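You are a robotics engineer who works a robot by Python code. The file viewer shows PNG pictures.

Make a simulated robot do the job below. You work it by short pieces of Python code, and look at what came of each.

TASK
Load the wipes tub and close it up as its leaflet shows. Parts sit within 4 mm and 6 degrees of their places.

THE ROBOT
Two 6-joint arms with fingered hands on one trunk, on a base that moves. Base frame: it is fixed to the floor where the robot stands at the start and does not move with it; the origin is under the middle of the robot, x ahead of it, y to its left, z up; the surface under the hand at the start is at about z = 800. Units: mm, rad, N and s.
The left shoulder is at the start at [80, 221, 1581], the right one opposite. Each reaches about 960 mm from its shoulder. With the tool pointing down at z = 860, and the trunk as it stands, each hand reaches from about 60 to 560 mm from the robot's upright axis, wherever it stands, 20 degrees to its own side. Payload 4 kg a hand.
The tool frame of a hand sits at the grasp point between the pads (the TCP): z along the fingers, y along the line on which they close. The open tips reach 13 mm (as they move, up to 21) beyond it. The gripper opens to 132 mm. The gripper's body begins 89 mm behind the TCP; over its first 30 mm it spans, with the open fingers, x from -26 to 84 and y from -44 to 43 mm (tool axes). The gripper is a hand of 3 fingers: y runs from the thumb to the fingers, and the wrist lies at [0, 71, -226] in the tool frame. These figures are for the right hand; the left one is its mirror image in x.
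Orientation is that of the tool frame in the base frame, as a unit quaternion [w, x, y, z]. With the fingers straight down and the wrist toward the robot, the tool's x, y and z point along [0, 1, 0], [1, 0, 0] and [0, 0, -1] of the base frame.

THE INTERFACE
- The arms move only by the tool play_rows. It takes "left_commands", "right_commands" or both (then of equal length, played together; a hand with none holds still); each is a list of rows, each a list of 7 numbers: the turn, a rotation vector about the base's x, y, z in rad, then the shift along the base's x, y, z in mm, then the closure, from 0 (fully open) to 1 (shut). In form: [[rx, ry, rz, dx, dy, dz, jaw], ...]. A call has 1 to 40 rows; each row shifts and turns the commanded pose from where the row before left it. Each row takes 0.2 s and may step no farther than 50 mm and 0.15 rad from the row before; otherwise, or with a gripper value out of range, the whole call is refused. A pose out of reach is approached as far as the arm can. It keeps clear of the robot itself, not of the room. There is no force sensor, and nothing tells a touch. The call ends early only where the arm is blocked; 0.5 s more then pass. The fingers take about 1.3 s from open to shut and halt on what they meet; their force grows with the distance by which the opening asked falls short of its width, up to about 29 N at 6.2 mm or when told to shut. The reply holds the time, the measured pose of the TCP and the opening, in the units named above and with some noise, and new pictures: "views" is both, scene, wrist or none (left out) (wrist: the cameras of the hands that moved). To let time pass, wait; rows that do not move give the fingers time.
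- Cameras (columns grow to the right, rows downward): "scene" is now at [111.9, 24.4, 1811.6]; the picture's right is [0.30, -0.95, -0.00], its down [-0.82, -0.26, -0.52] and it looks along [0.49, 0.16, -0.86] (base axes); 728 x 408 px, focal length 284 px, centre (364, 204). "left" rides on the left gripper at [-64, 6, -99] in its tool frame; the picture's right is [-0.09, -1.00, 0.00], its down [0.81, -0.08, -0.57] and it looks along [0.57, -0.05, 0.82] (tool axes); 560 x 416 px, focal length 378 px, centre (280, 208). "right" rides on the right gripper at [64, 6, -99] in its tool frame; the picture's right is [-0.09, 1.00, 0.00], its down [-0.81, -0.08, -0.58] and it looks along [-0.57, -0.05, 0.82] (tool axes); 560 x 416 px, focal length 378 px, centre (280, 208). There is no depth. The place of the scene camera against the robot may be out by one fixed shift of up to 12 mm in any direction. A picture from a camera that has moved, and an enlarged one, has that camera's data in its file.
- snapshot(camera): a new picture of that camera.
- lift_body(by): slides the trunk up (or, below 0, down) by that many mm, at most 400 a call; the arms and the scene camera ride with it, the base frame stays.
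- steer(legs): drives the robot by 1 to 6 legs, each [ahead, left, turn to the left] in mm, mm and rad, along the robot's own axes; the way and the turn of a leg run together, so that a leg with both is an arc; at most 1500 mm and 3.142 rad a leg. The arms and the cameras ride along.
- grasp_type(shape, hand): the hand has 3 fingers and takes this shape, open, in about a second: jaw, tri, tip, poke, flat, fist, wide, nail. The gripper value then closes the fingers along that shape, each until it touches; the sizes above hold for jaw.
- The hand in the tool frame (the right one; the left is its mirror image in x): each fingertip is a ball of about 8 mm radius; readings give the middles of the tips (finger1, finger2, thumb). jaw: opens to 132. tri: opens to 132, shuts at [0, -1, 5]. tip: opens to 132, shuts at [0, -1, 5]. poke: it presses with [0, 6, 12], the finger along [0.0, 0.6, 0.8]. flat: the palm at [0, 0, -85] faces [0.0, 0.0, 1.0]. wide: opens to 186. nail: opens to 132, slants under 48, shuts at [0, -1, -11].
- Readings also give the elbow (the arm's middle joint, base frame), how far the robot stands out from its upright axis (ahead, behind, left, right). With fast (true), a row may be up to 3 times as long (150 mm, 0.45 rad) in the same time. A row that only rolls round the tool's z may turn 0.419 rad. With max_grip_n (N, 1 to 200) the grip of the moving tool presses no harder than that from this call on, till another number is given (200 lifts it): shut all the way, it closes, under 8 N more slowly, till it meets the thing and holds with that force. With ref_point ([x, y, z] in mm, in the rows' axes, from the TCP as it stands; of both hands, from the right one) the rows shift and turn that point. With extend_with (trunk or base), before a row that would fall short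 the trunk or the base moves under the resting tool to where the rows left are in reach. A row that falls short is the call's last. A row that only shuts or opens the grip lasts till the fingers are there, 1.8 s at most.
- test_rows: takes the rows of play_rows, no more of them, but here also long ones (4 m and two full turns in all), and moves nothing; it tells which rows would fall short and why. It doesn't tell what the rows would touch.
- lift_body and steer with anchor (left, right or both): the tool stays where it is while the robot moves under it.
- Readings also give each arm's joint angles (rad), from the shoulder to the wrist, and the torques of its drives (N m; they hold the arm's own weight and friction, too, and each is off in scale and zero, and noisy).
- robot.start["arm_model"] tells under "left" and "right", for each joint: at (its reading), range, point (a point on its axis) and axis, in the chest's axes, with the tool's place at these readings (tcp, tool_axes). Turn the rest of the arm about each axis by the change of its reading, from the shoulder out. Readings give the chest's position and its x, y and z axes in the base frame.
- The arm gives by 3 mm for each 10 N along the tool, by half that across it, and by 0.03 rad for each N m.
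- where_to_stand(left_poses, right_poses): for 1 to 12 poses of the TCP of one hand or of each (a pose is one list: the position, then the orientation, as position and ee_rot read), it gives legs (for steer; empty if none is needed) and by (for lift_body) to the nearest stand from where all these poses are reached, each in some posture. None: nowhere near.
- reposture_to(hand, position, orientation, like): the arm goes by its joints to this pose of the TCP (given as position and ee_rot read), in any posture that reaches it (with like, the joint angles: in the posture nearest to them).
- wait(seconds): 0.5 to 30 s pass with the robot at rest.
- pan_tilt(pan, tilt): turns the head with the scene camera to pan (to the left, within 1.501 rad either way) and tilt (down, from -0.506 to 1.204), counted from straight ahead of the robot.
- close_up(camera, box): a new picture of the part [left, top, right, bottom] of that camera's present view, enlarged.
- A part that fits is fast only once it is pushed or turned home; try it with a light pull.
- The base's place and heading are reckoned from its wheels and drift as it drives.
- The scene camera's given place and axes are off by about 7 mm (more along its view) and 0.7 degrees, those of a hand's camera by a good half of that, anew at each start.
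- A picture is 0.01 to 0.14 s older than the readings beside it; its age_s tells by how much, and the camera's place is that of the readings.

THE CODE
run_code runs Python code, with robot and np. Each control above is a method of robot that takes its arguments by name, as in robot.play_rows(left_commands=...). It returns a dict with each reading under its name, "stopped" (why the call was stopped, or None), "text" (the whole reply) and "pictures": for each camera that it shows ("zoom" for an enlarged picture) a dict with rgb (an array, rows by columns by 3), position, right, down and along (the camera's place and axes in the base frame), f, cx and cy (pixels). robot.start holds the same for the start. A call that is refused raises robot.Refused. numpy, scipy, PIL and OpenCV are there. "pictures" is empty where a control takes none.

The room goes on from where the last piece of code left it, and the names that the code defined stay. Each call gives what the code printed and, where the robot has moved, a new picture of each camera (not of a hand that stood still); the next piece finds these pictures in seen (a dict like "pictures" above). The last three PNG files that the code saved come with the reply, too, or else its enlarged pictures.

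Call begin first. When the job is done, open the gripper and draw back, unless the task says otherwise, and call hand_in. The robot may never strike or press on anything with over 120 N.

Request:
begin()

```text
The code runs in /workdir/runs/start0.
clock: 0.0
left_position: [728.5, 221.5, 1061.9]
left_ee_rot: [0.175, 0.686, 0.685, 0.174]
left_opening: 131.7
left_shape: jaw
left_fingertips: [[-12.3, 74.2, 4.9], [11.9, 73.9, 4.6], [-0.2, -74.9, 3.9]]
left_joint angles: [0.0, 0.637, 0.0, 1.026, 0.0, -1.859, 0.0]
left_joint torques: [0.82, 18.99, -0.47, 6.18, 0.15, 0.04, -0.2]
left_elbow: [336.2, 222.0, 1303.1]
right_position: [655.9, -78.2, 1059.2]
right_ee_rot: [0.0, 0.707, 0.707, 0.0]
right_opening: 131.6
right_shape: jaw
right_fingertips: [[12.1, 74.0, 4.9], [-12.2, 74.0, 5.0], [0.4, -75.8, 3.6]]
right_joint angles: [-0.218, 0.979, 0.0, 0.363, 0.155, -2.019, 0.236]
right_joint torques: [0.92, 24.05, 0.09, 5.05, 0.06, -0.59, -0.02]
right_elbow: [408.7, -147.8, 1401.2]
trunk travel left (down, up): [-834.0, 6.0]
robot x, y, heading: [-0.6, 2.0, 0.002]
stands out: [807.0, 290.0, 293.0, 306.0]
chest position: [5.8, 0.3, 1581.3]
chest axes: [[1.0, 0.0, -0.0039], [0.0, 1.0, -0.0004], [0.0039, 0.0004, 1.0]]
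head pan, tilt: [0.305, 1.026]
at 0 s; pictures: scene, right, left
```

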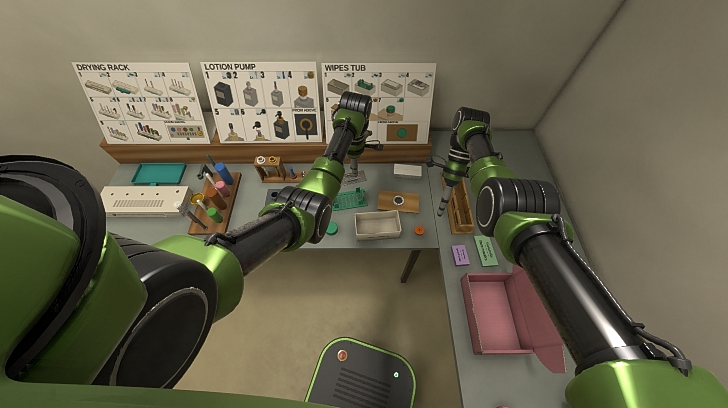

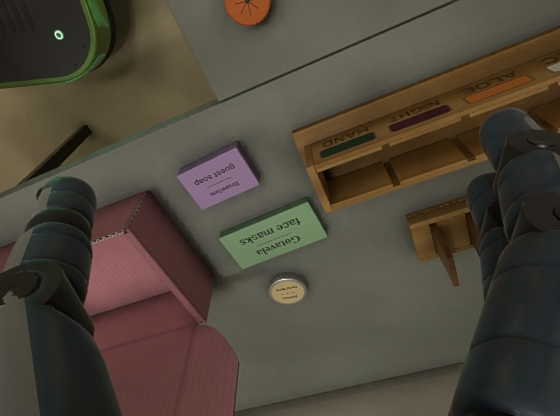

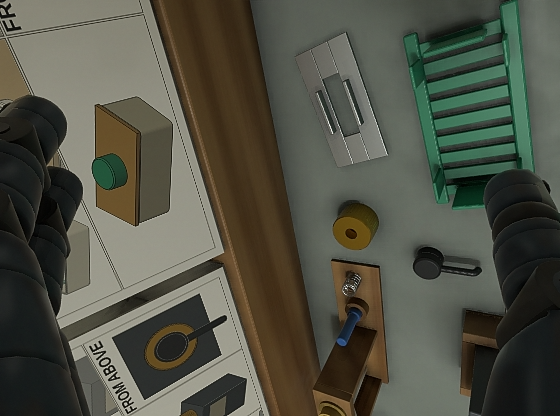

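```python
r=robot.close_up(camera='scene',box=[316,55,442,150])
r2=robot.close_up(camera='scene',box=[310,150,440,250])
print(r['text'])
print(robot.start['arm_model'])
print(robot.start.keys())
```

```text
4.29 times; it has an f, cx and cy of its own
{'left': {'at': [0.0, 0.63757, 0.0, 1.0259, 0.0, -1.85878, 0.0], 'range': [[-1.8675, 1.8675], [-1.15192, 2.16421], [0.0, 0.0], [0.03491, 2.56563], [-2.86234, 2.86234], [-2.00713, 2.00713], [-3.00197, 3.00197]], 'point': [[73.5, 220.1, 104.1], [73.9, 220.2, 0.5], [141.2, 220.2, -89.6], [328.7, 220.3, -277.2], [441.2, 220.3, -304.5], [672.7, 220.3, -282.1], [659.4, 220.3, -350.8]], 'axis': [[-0.0039, -0.0004, 1.0], [0.0, -1.0, -0.0004], [0.0, 0.0, 0.0], [0.0, -1.0, -0.0004], [-0.9954, 0.0, -0.0963], [0.0, -1.0, -0.0005], [0.1904, -0.0005, 0.9817]], 'slides': [False, False, False, False, False, False, False], 'tcp': [720.4, 220.4, -513.6], 'tool_axes': [[0.0001, 1.0, 0.0005], [0.8744, -0.0003, 0.4852], [0.4852, 0.0004, -0.8744]]}, 'right': {'at': [-0.21817, 0.97826, 0.0, 0.36233, 0.15446, -2.02022, 0.23614], 'range': [[-1.8675, 1.8675], [-1.15192, 2.16421], [0.0, 0.0], [0.03491, 2.56563], [-2.86234, 2.86234], [-2.00713, 2.00713], [-3.00197, 3.00197]], 'point': [[73.5, -221.6, 103.9], [73.9, -221.5, 0.3], [165.2, -201.3, -62.1], [398.9, -149.5, -176.3], [494.8, -128.3, -237.8], [716.0, -79.2, -290.0], [671.4, -79.2, -343.9]], 'axis': [[0.0039, 0.0004, -1.0], [0.2165, -0.9763, 0.0004], [0.0, 0.0, 0.0], [0.2165, -0.9763, 0.0004], [0.9514, 0.2109, -0.2244], [0.1802, -0.9722, -0.1495], [-0.6382, 0.0001, -0.7699]], 'slides': [False, False, False, False, False, False, False], 'tcp': [646.7, -79.2, -516.1], 'tool_axes': [[-0.0001, 1.0, 0.0002], [1.0, 0.0001, 0.006], [0.006, 0.0002, -1.0]]}}
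dict_keys(['stopped', 'text', 'clock', 'left_position', 'left_ee_rot', 'left_opening', 'left_shape', 'left_fingertips', 'left_joint angles', 'left_joint torques', 'left_elbow', 'right_position', 'right_ee_rot', 'right_opening', 'right_shape', 'right_fingertips', 'right_joint angles', 'right_joint torques', 'right_elbow', 'trunk travel left (down, up)', 'robot x, y, heading', 'stands out', 'chest position', 'chest axes', 'head pan, tilt', 'pictures', 'arm_model'])
at 0 s; pictures: 002_zoom.png, 003_zoom.png
```

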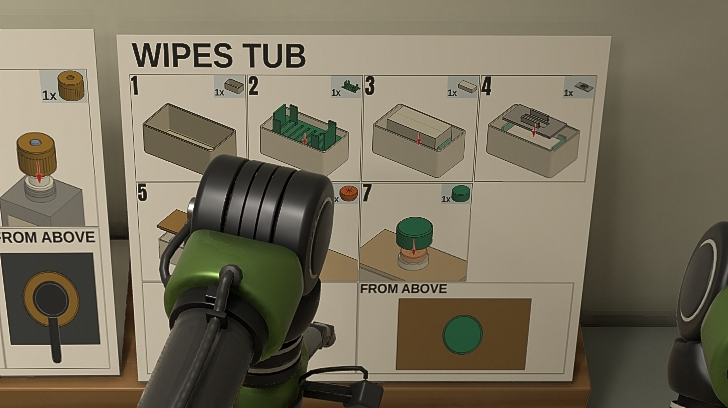

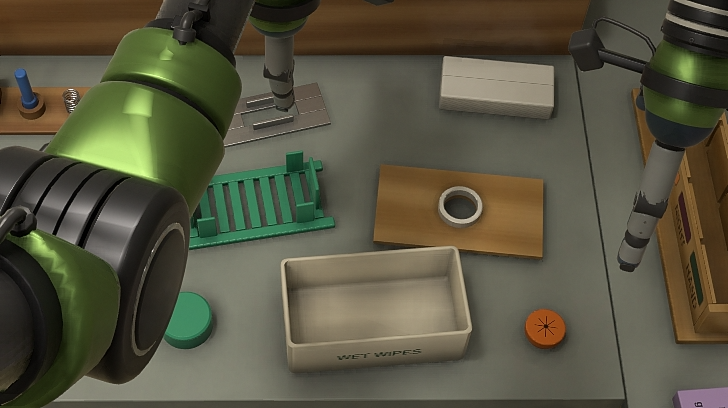

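```python
import numpy as np, cv2
from scipy.spatial.transform import Rotation as Rot
from PIL import Image
np.set_printoptions(precision=3,suppress=True)
S={'last':robot.start}
def q2R(q): return Rot.from_quat([q[1],q[2],q[3],q[0]])
def R2q(R):
    q=R.as_quat(); return [q[3],q[0],q[1],q[2]]
def ray(p,u,v):
    d=np.array(p['along'])+np.array(p['right'])*(u-p['cx'])/p['f']+np.array(p['down'])*(v-p['cy'])/p['f']
    return np.array(p['position'],float),d
def onz(p,u,v,z):
    o,d=ray(p,u,v); return o+d*(z-o[2])/d[2]
def proj(p,X):
    d=np.array(X,float)-np.array(p['position'])
    w=d@np.array(p['along'])
    return np.array([p['cx']+p['f']*(d@np.array(p['right']))/w,p['cy']+p['f']*(d@np.array(p['down']))/w]).T
def tri(obs):
    A=np.zeros((3,3));b=np.zeros(3)
    for p,u,v in obs:
        o,d=ray(p,u,v); d=d/np.linalg.norm(d); M=np.eye(3)-np.outer(d,d);A+=M;b+=M@o
    X=np.linalg.solve(A,b)
    return X,[np.round(proj(p,X)-[u,v],1).tolist() for p,u,v in obs]
def pose(h):
    r=S['last']; return np.array(r[h+'_position']),q2R(r[h+'_ee_rot'])
def rep(r,hs=('left','right')):
    S['last']=r
    for h in hs:
        print(h,np.array(r[h+'_position']),np.array(r[h+'_ee_rot']),'open',r[h+'_opening'],'j',np.array(r[h+'_joint angles']))
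    if r['stopped']: print('STOPPED',r['stopped'])
def mkrows(p0,R0,p1,R1,jaw,step=40,astep=0.12):
    dp=np.array(p1,float)-p0; rv=(R1*R0.inv()).as_rotvec()
    n=int(max(1,np.ceil(np.linalg.norm(dp)/step),np.ceil(np.linalg.norm(rv)/astep)))
    return [list(rv/n)+list(dp/n)+[jaw] for i in range(n)]
p0,R0=pose('left')
Rdown=Rot.from_matrix(np.array([[0,1,0],[1,0,0],[0,0,-1]]).T)
rows=mkrows(p0,R0,[480,480,1120],Rot.from_rotvec([0,0,0.5])*Rdown,0)
print(robot.test_rows(left_commands=rows)['text'])
```

```text
left hand would fall short: row 2, 3, 4, 5, 6, 7, 8, 9, 10 (row 2: joint 5 at its end (1 is at the shoulder); short by 13.0 mm and 0.017 rad; no clear posture reaches the last pose from here; with extend_with the robot looks for a place from which the rows are in reach)
left fingertips at the last pose, as now bent (base frame): [[549.0, 505.0, 1116.0], [537.0, 526.0, 1116.0], [412.0, 444.0, 1117.0]]
at 0 s; pictures: scene
```

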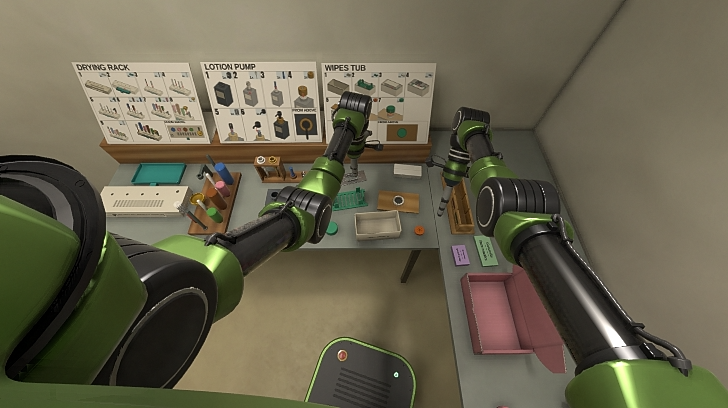

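```python
from scipy.optimize import least_squares
AM=robot.start['arm_model']
def fk_c(h,q):
    m=AM[h]; R=np.eye(3); t=np.zeros(3); pts=[]
    for i in range(7):
        a=np.array(m['axis'][i]); p=np.array(m['point'][i])
        pts.append(R@p+t)
        if np.linalg.norm(a)<.5: continue
        Ri=Rot.from_rotvec(a/np.linalg.norm(a)*(q[i]-m['at'][i])).as_matrix()
        t=R@(p-Ri@p)+t; R=R@Ri
    return R@np.array(m['tcp'])+t, R@np.array(m['tool_axes']).T, pts
def chest():
    r=S['last']; return np.array(r['chest position']),np.array(r['chest axes']).T
def fk(h,q,ch=None):
    c,C=ch or chest(); p,R,pts=fk_c(h,q); return c+C@p,C@R,[c+C@x for x in pts]
IDX=[0,1,3,4,5,6]
def ik(h,p,R,q0=None,ch=None,lim=True):
    q0=np.array(q0 if q0 is not None else S['last'][h+'_joint angles'],float)
    rg=np.array(AM[h]['range'])[IDX]
    def f(x):
        q=np.zeros(7);q[IDX]=x
        pp,RR,_=fk(h,q,ch)
        return np.r_[pp-p,300*Rot.from_matrix(RR@R.as_matrix().T).as_rotvec()]
    x0=np.clip(q0[IDX],rg[:,0]+1e-3,rg[:,1]-1e-3)
    s=least_squares(f,x0,bounds=(rg[:,0],rg[:,1]) if lim else (-np.inf,np.inf))
    q=np.zeros(7);q[IDX]=s.x
    return q,np.linalg.norm(s.fun)
for h in ('left','right'):
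    print(fk(h,S['last'][h+'_joint angles'])[:2])
sc=robot.start['pictures']['scene']
for n,(u,v) in dict(tub=(378,228),rack=(350,201),wipes=(407,171),lid=(398,202),valve=(419,230),cap=(331,228),plate=(354,178),edgeL=(330,249),edgeR=(437,249),back1=(430,163),back2=(200,163),c2=(462,400)).items():
    print(n,onz(sc,u,v,800))
```

```text
(array([ 723.875,  220.495, 1064.464]), array([[ 0.   ,  0.877,  0.481],
       [ 1.   , -0.   ,  0.   ],
       [ 0.   ,  0.481, -0.877]]))
(array([ 651.351,  -78.872, 1063.242]), array([[ 0.   ,  1.   ,  0.005],
       [ 1.   , -0.   ,  0.001],
       [ 0.001,  0.005, -1.   ]]))
tub [602.655 121.881 800.   ]
rack [688.084 268.377 800.   ]
wipes [913.643  76.465 800.   ]
lid [743.654  75.555 800.   ]
valve [642.787 -34.669 800.   ]
cap [546.765 299.326 800.   ]
plate [805.843 290.224 800.   ]
edgeL [462.77  271.253 800.   ]
edgeR [ 584.847 -116.233  800.   ]
back1 [989.738 -13.085 800.   ]
back2 [675.152 986.602 800.   ]
c2 [ 137.376 -268.695  800.   ]
at 0 s; pictures: none, as the robot has not moved
```

```python
def jrows(h,q1,jaw,step=40,astep=0.12):
    q0=np.array(S['last'][h+'_joint angles']); q1=np.array(q1)
    n=1
    while True:
        P=[fk(h,q0+(q1-q0)*i/n) for i in range(n+1)]
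        rows=[list(Rot.from_matrix(P[i+1][1]@P[i][1].T).as_rotvec())+list(P[i+1][0]-P[i][0])+[jaw] for i in range(n)]
        a=np.array(rows)
        if np.linalg.norm(a[:,:3],axis=1).max()<=astep and np.linalg.norm(a[:,3:6],axis=1).max()<=step: return rows
        n+=1
q=np.array(S['last']['left_joint angles']); q[0]=0.85
rows=jrows('left',q,0)
t=robot.test_rows(left_commands=rows);print(t['text'])
r=robot.play_rows(left_commands=rows,views='both');rep(r)
z=robot.close_up(camera='scene',box=[316,55,442,150])
z=robot.close_up(camera='scene',box=[310,150,440,250])
```

```text
every row is in reach
left fingertips at the last pose, as now bent (base frame): [[561.0, 748.0, 1094.0], [543.0, 763.0, 1094.0], [466.0, 657.0, 1023.0]]
left [ 511.6  706.6 1065.6] [0.086 0.342 0.907 0.231] open 131.7 j [ 0.845  0.642  0.     1.031  0.    -1.869  0.005]
right [ 656.2  -78.2 1059. ] [ 0.     0.707  0.707 -0.002] open 131.6 j [-0.216  0.998  0.     0.319  0.152 -2.     0.23 ]
at 4 s; pictures: scene, left, 008_zoom.png, 009_zoom.png
```

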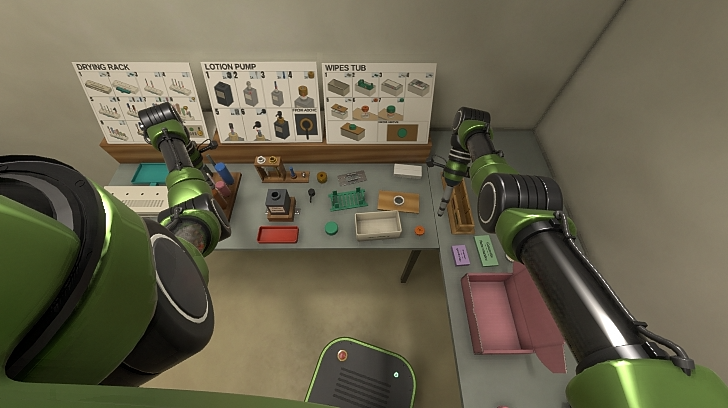

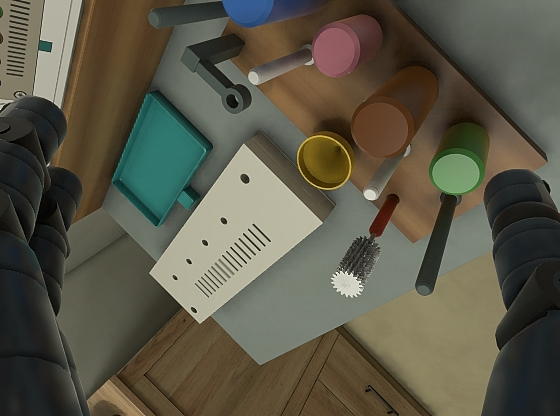

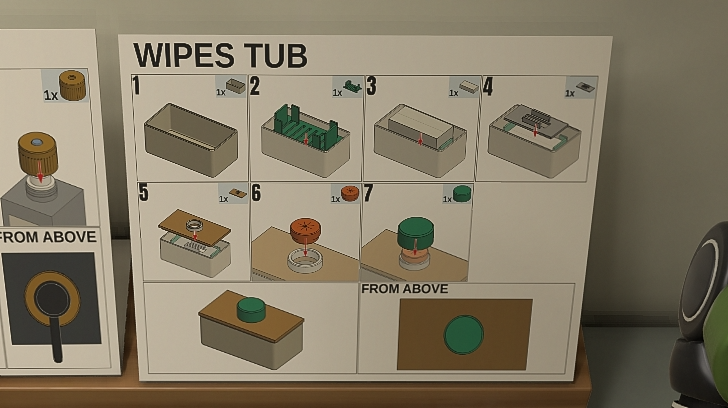

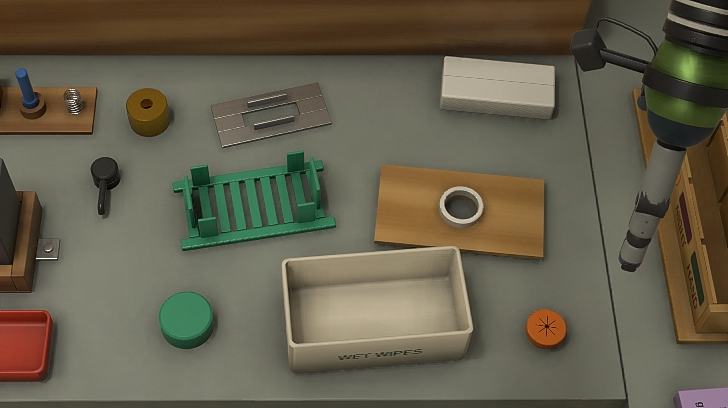

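```python
def zoom(cam,box,name=None,up=1):
    z=robot.close_up(camera=cam,box=list(box)); p=z['pictures']['zoom']
    if name:
        im=Image.fromarray(p['rgb'].astype(np.uint8))
        if up!=1: im=im.resize((int(im.width*up),int(im.height*up)),Image.LANCZOS)
        im.save(name)
    return p
zoom('scene',[324,70,384,100],'a.png',2)
zoom('scene',[378,70,438,100],'b.png',2)
zoom('scene',[324,94,408,124],'c.png',2)
```

```text
at 4 s; pictures: a.png, b.png, c.png
```

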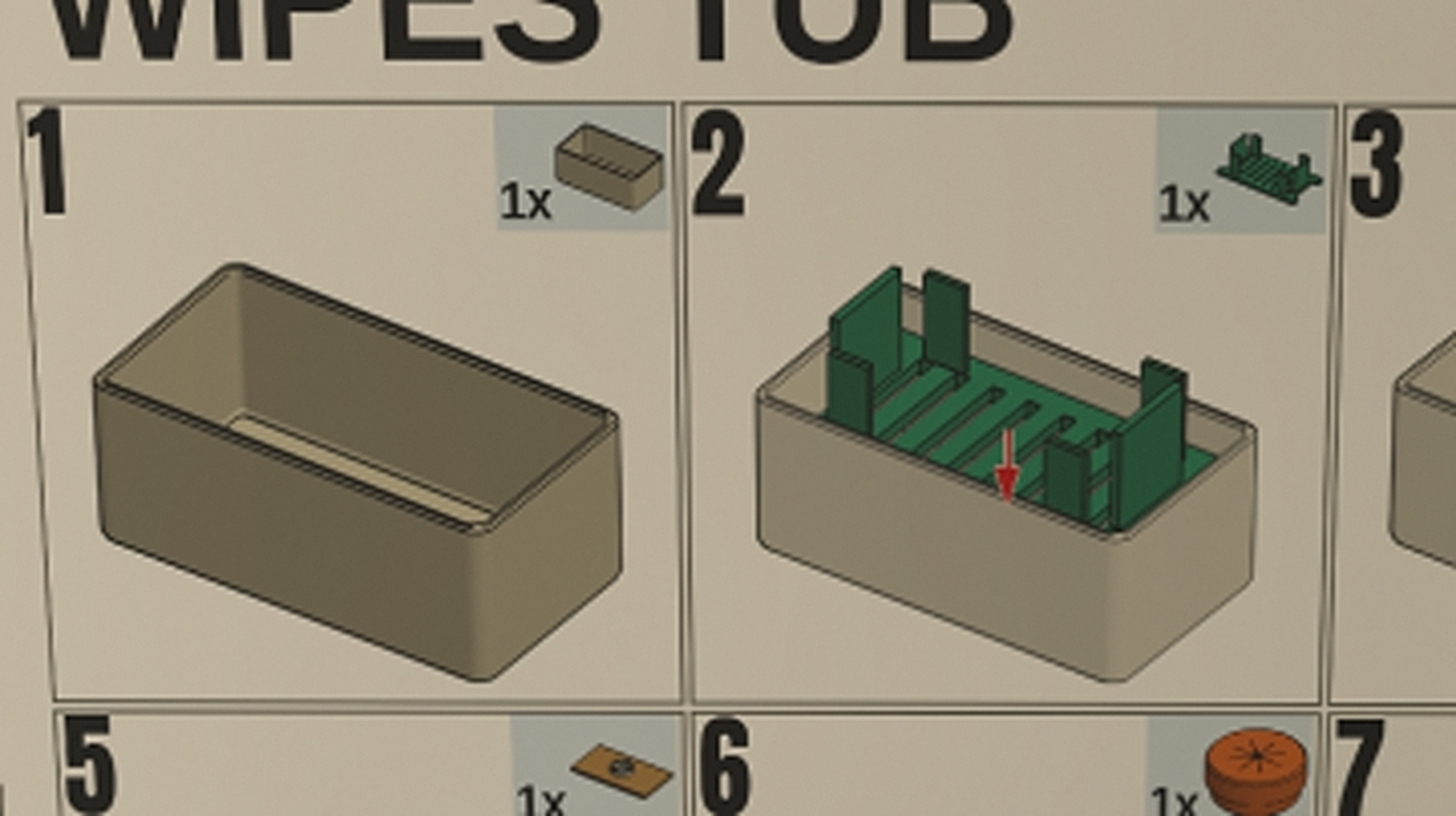

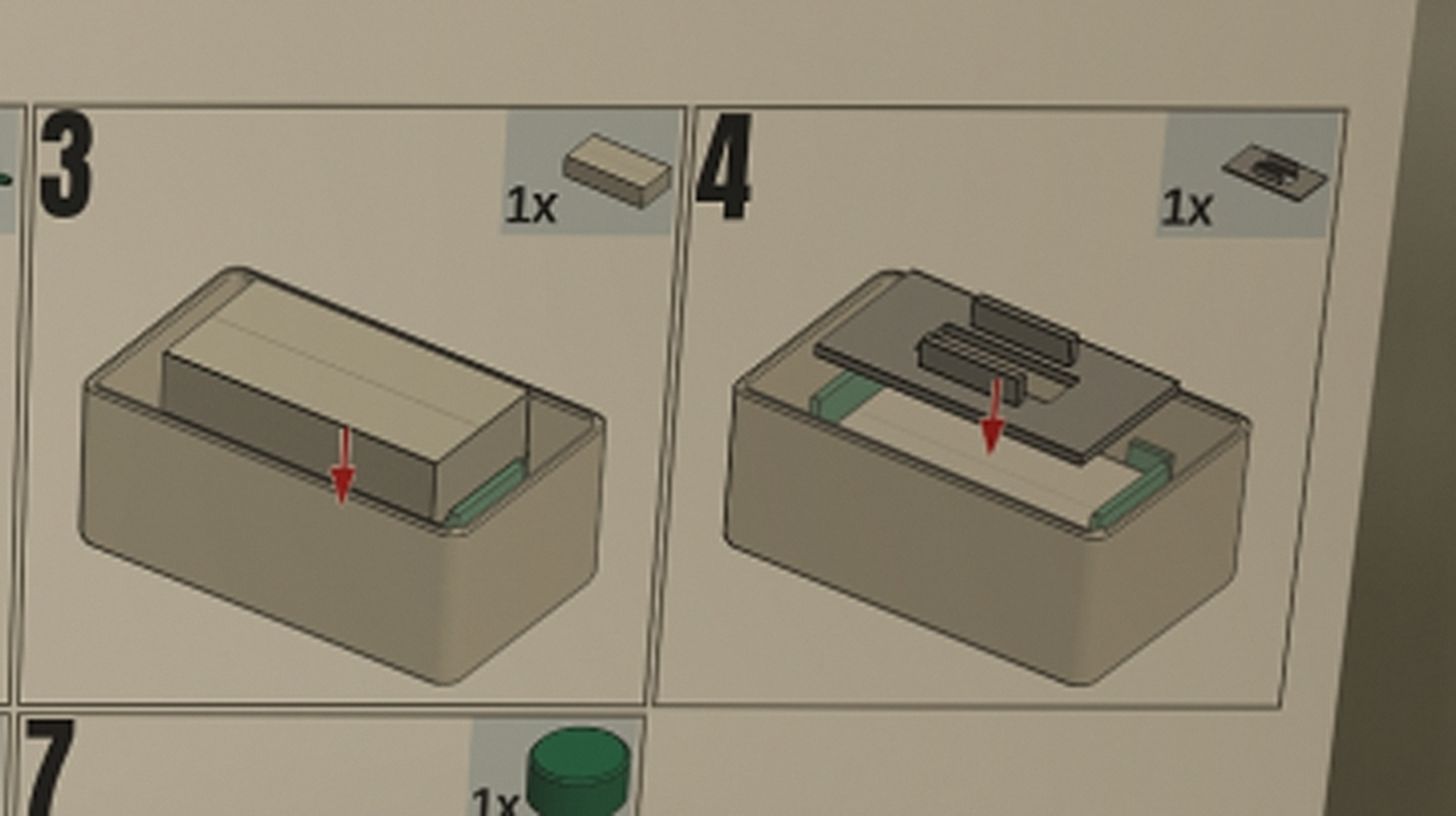

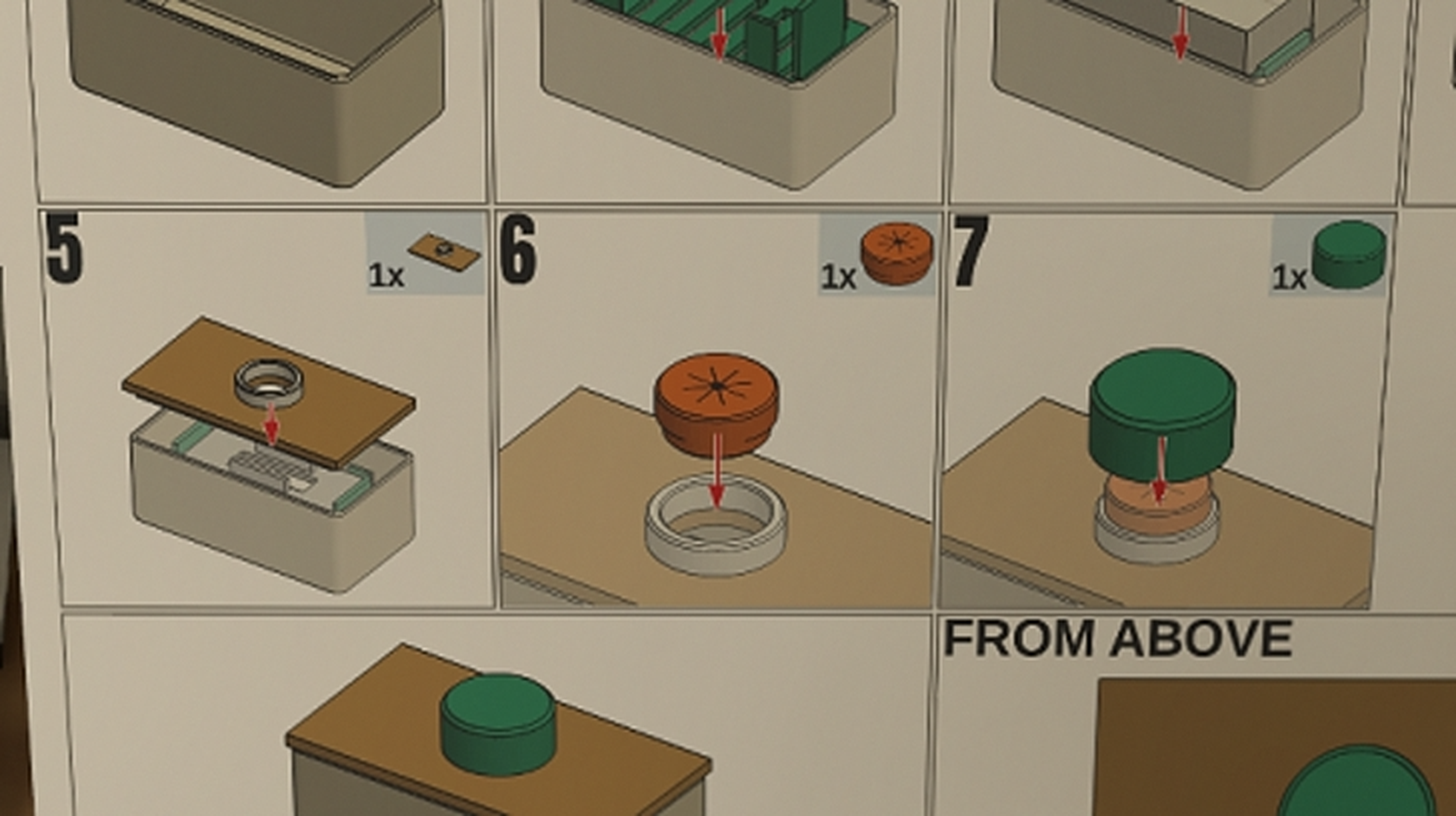

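```python
zoom('scene',[320,165,380,220],'a.png',2)
zoom('scene',[370,158,432,218],'b.png',2)
zoom('scene',[345,200,435,248],'c.png',2)
def Ryaw(th):
    # tool down, tool y along heading th
    return Rot.from_rotvec([0,0,th])*Rdown
TH=0.305
c,C=chest()
for h in ('left','right'):
  for dz in (0,-200,-300,-400):
    print(h,dz)
    for n,P in dict(tub=(590,120),rack=(688,268),wipes=(900,76),lid=(743,75),valve=(640,-35),cap=(546,299),plate=(805,290)).items():
        out=''
        for th in np.arange(-4,4)*np.pi/4:
            ok=''
            for z in (820,950):
                best=min((ik(h,np.array([*P,z]),Ryaw(th+TH),q0=[0,.6,0,1,0,-1.2,j],ch=(c+[0,0,dz],C)) for j in (-2,0,2)),key=lambda x:x[1])
                ok+='#' if best[1]<1 else '.'
            out+=ok+' '
        print('  ',n.ljust(6),out)
```

```text
left 0
   tub    ## .# .# .# .# .# .# ## 
   rack   .# .# .. .. .. .. .. .# 
   wipes  .. .. .. .. .. .. .. .. 
   lid    .. .. .. .. .. .. .. .. 
   valve  .# .. .. .. .. .. .# .. 
   cap    ## ## .# .. .. .# ## ## 
   plate  .. .. .. .. .. .. .. .. 
left -200
   tub    ## ## #. .. .. #. ## ## 
   rack   ## ## ## .. .. .. ## ## 
   wipes  .. .. .. .. .. .. .. .. 
   lid    ## .# .. .. .. .. .# ## 
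   valve  ## ## .. .# .. ## ## .. 
   cap    ## ## #. .. .. .. ## ## 
   plate  .# .. .. .. .. .. .. .# 
left -300
   tub    ## #. .. .. .. .. ## ## 
   rack   ## ## #. .. #. .. ## ## 
   wipes  .. .. .. .. .. .. .. .. 
   lid    ## ## .. .. .. .# ## ## 
   valve  ## ## .. .. .. #. ## .. 
   cap    #. ## .. .. .. .. #. ## 
   plate  ## .# .. .. .. .. .. ## 
left -400
   tub    ## #. .. .. .. .. #. ## 
   rack   ## ## .. .. .. .. #. ## 
   wipes  .. .. .. .. .. .. .. .. 
   lid    ## ## .# .. .. #. ## ## 
   valve  ## #. .. .. .. #. ## .. 
   cap    .. #. .. .. .. .. .. #. 
   plate  ## ## .. .. .. .. .# ## 
right 0
   tub    .# .# .# .. .. .. .. .# 
   rack   .. .. .. .. .. .. .. .. 
   wipes  .. .. .. .. .. .. .. .. 
   lid    .. .. .. .. .. .. .. .. 
   valve  .. .# .# .. .. .. .# .# 
   cap    .. .. .. .. .. .. .. .. 
   plate  .. .. .. .. .. .. .. .. 
right -200
   tub    ## ## ## .. .. .. ## ## 
   rack   .. .. .. .. .. .. .. .. 
   wipes  .. .. .. .. .. .. .. .. 
   lid    .# .# .. .. .. .. .. .# 
   valve  .. ## ## .. .. .. ## ## 
   cap    ## ## .# .. .. .. .. .# 
   plate  .. .. .. .. .. .. .. .. 
right -300
   tub    ## ## ## #. #. .. #. ## 
   rack   .# .. .. .. .. .. .. .. 
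   wipes  .. .. .. .. .. .. .. .. 
   lid    #. ## .. .. .. .. .. .# 
   valve  .. ## #. .. .. .. #. ## 
   cap    ## ## ## .. .. .. .. ## 
   plate  .. .. .. .. .. .. .. .. 
right -400
   tub    ## ## #. .. .. .. .. ## 
   rack   .# .# .. .. .. .. .. .. 
   wipes  .. .. .. .. .. .. .. .. 
   lid    .. ## .# .. .. .. .. ## 
   valve  .. ## #. .. .. .. .. ## 
   cap    ## ## ## .# .. .. .. ## 
   plate  .. .. .. .. .. .. .. ..
at 4 s; pictures: a.png, b.png, c.png
```

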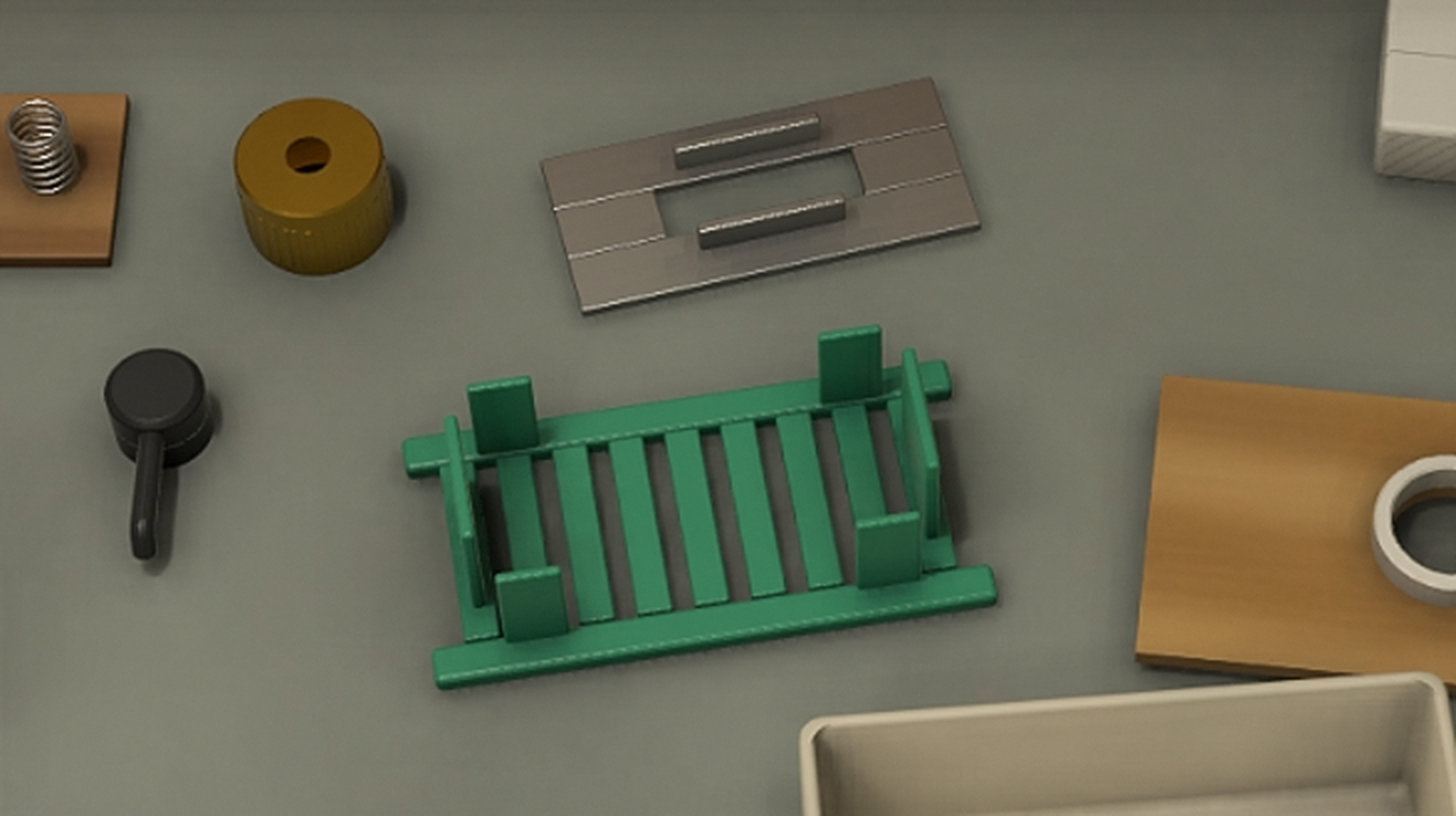

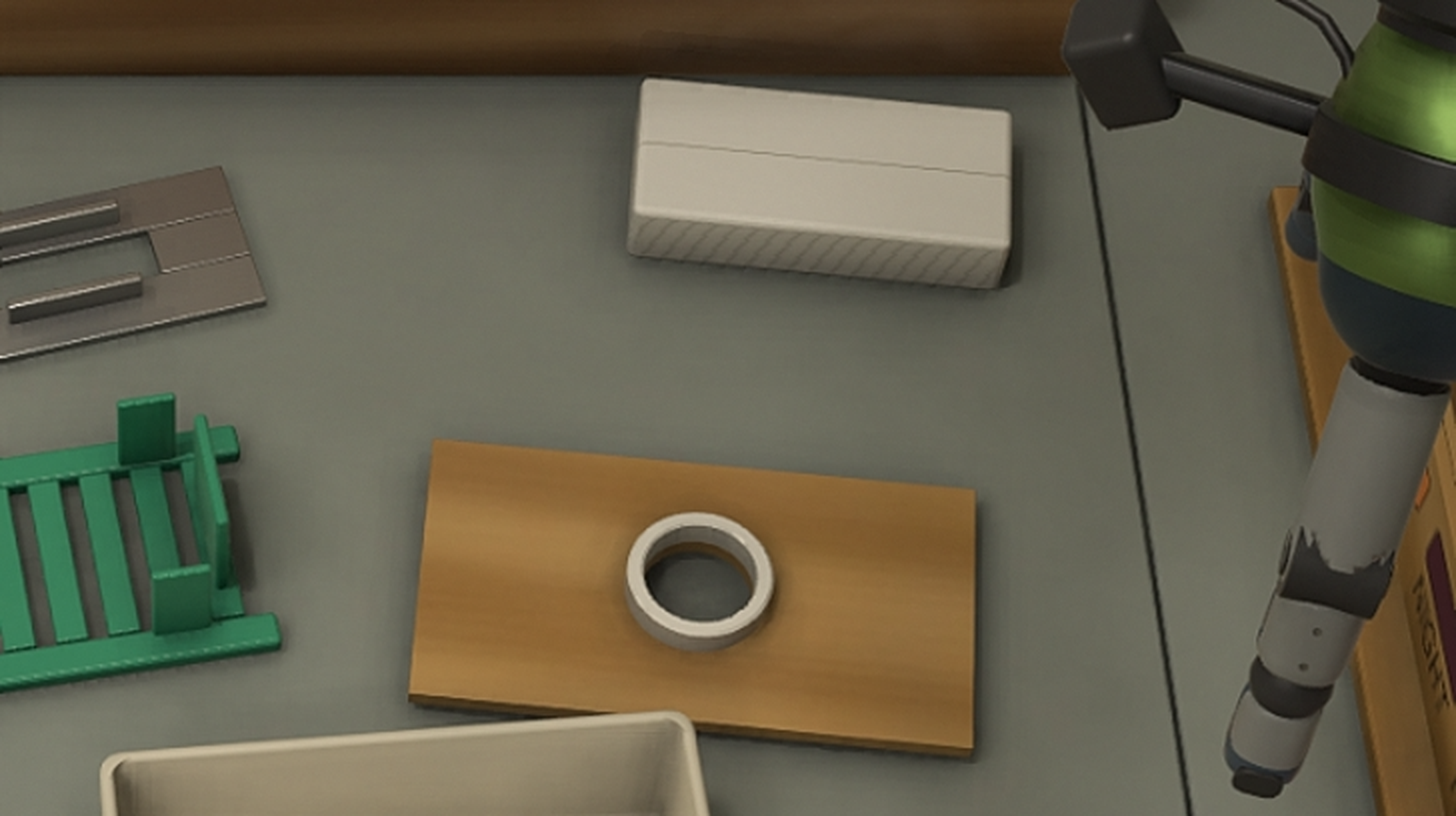

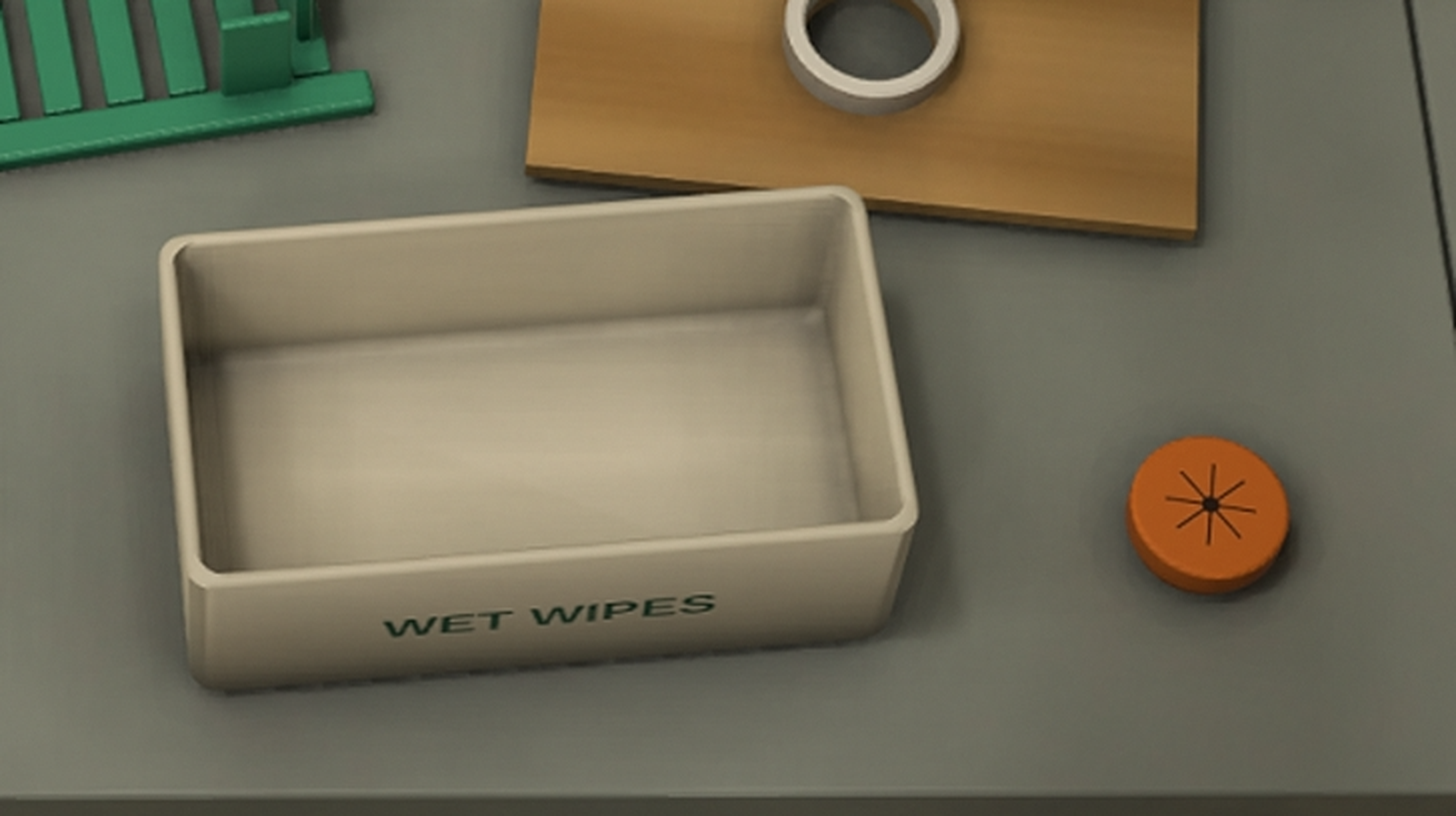

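```python
r=robot.pan_tilt(pan=-0.4,tilt=1.2);rep(r,())
Image.fromarray(r['pictures']['scene']['rgb']).resize((1456,816),Image.LANCZOS).save('a.png')
pd=r['pictures']['scene']
r=robot.pan_tilt(pan=0.2,tilt=1.2);rep(r,())
Image.fromarray(r['pictures']['scene']['rgb']).resize((1456,816),Image.LANCZOS).save('b.png')
pd2=r['pictures']['scene']
P=lambda xy,z,th:[*xy,z]+R2q(Ryaw(th+TH))
w=robot.where_to_stand(left_poses=[P((900,76),820,np.pi),P((900,76),950,np.pi),P((590,120),820,np.pi),P((590,120),950,np.pi),P((805,290),810,np.pi)])
print(w['text'])
```

```text
legs: [[300.0, 0.0, 0.0]]
by: -200.0
at 6 s; pictures: scene, a.png, b.png
```

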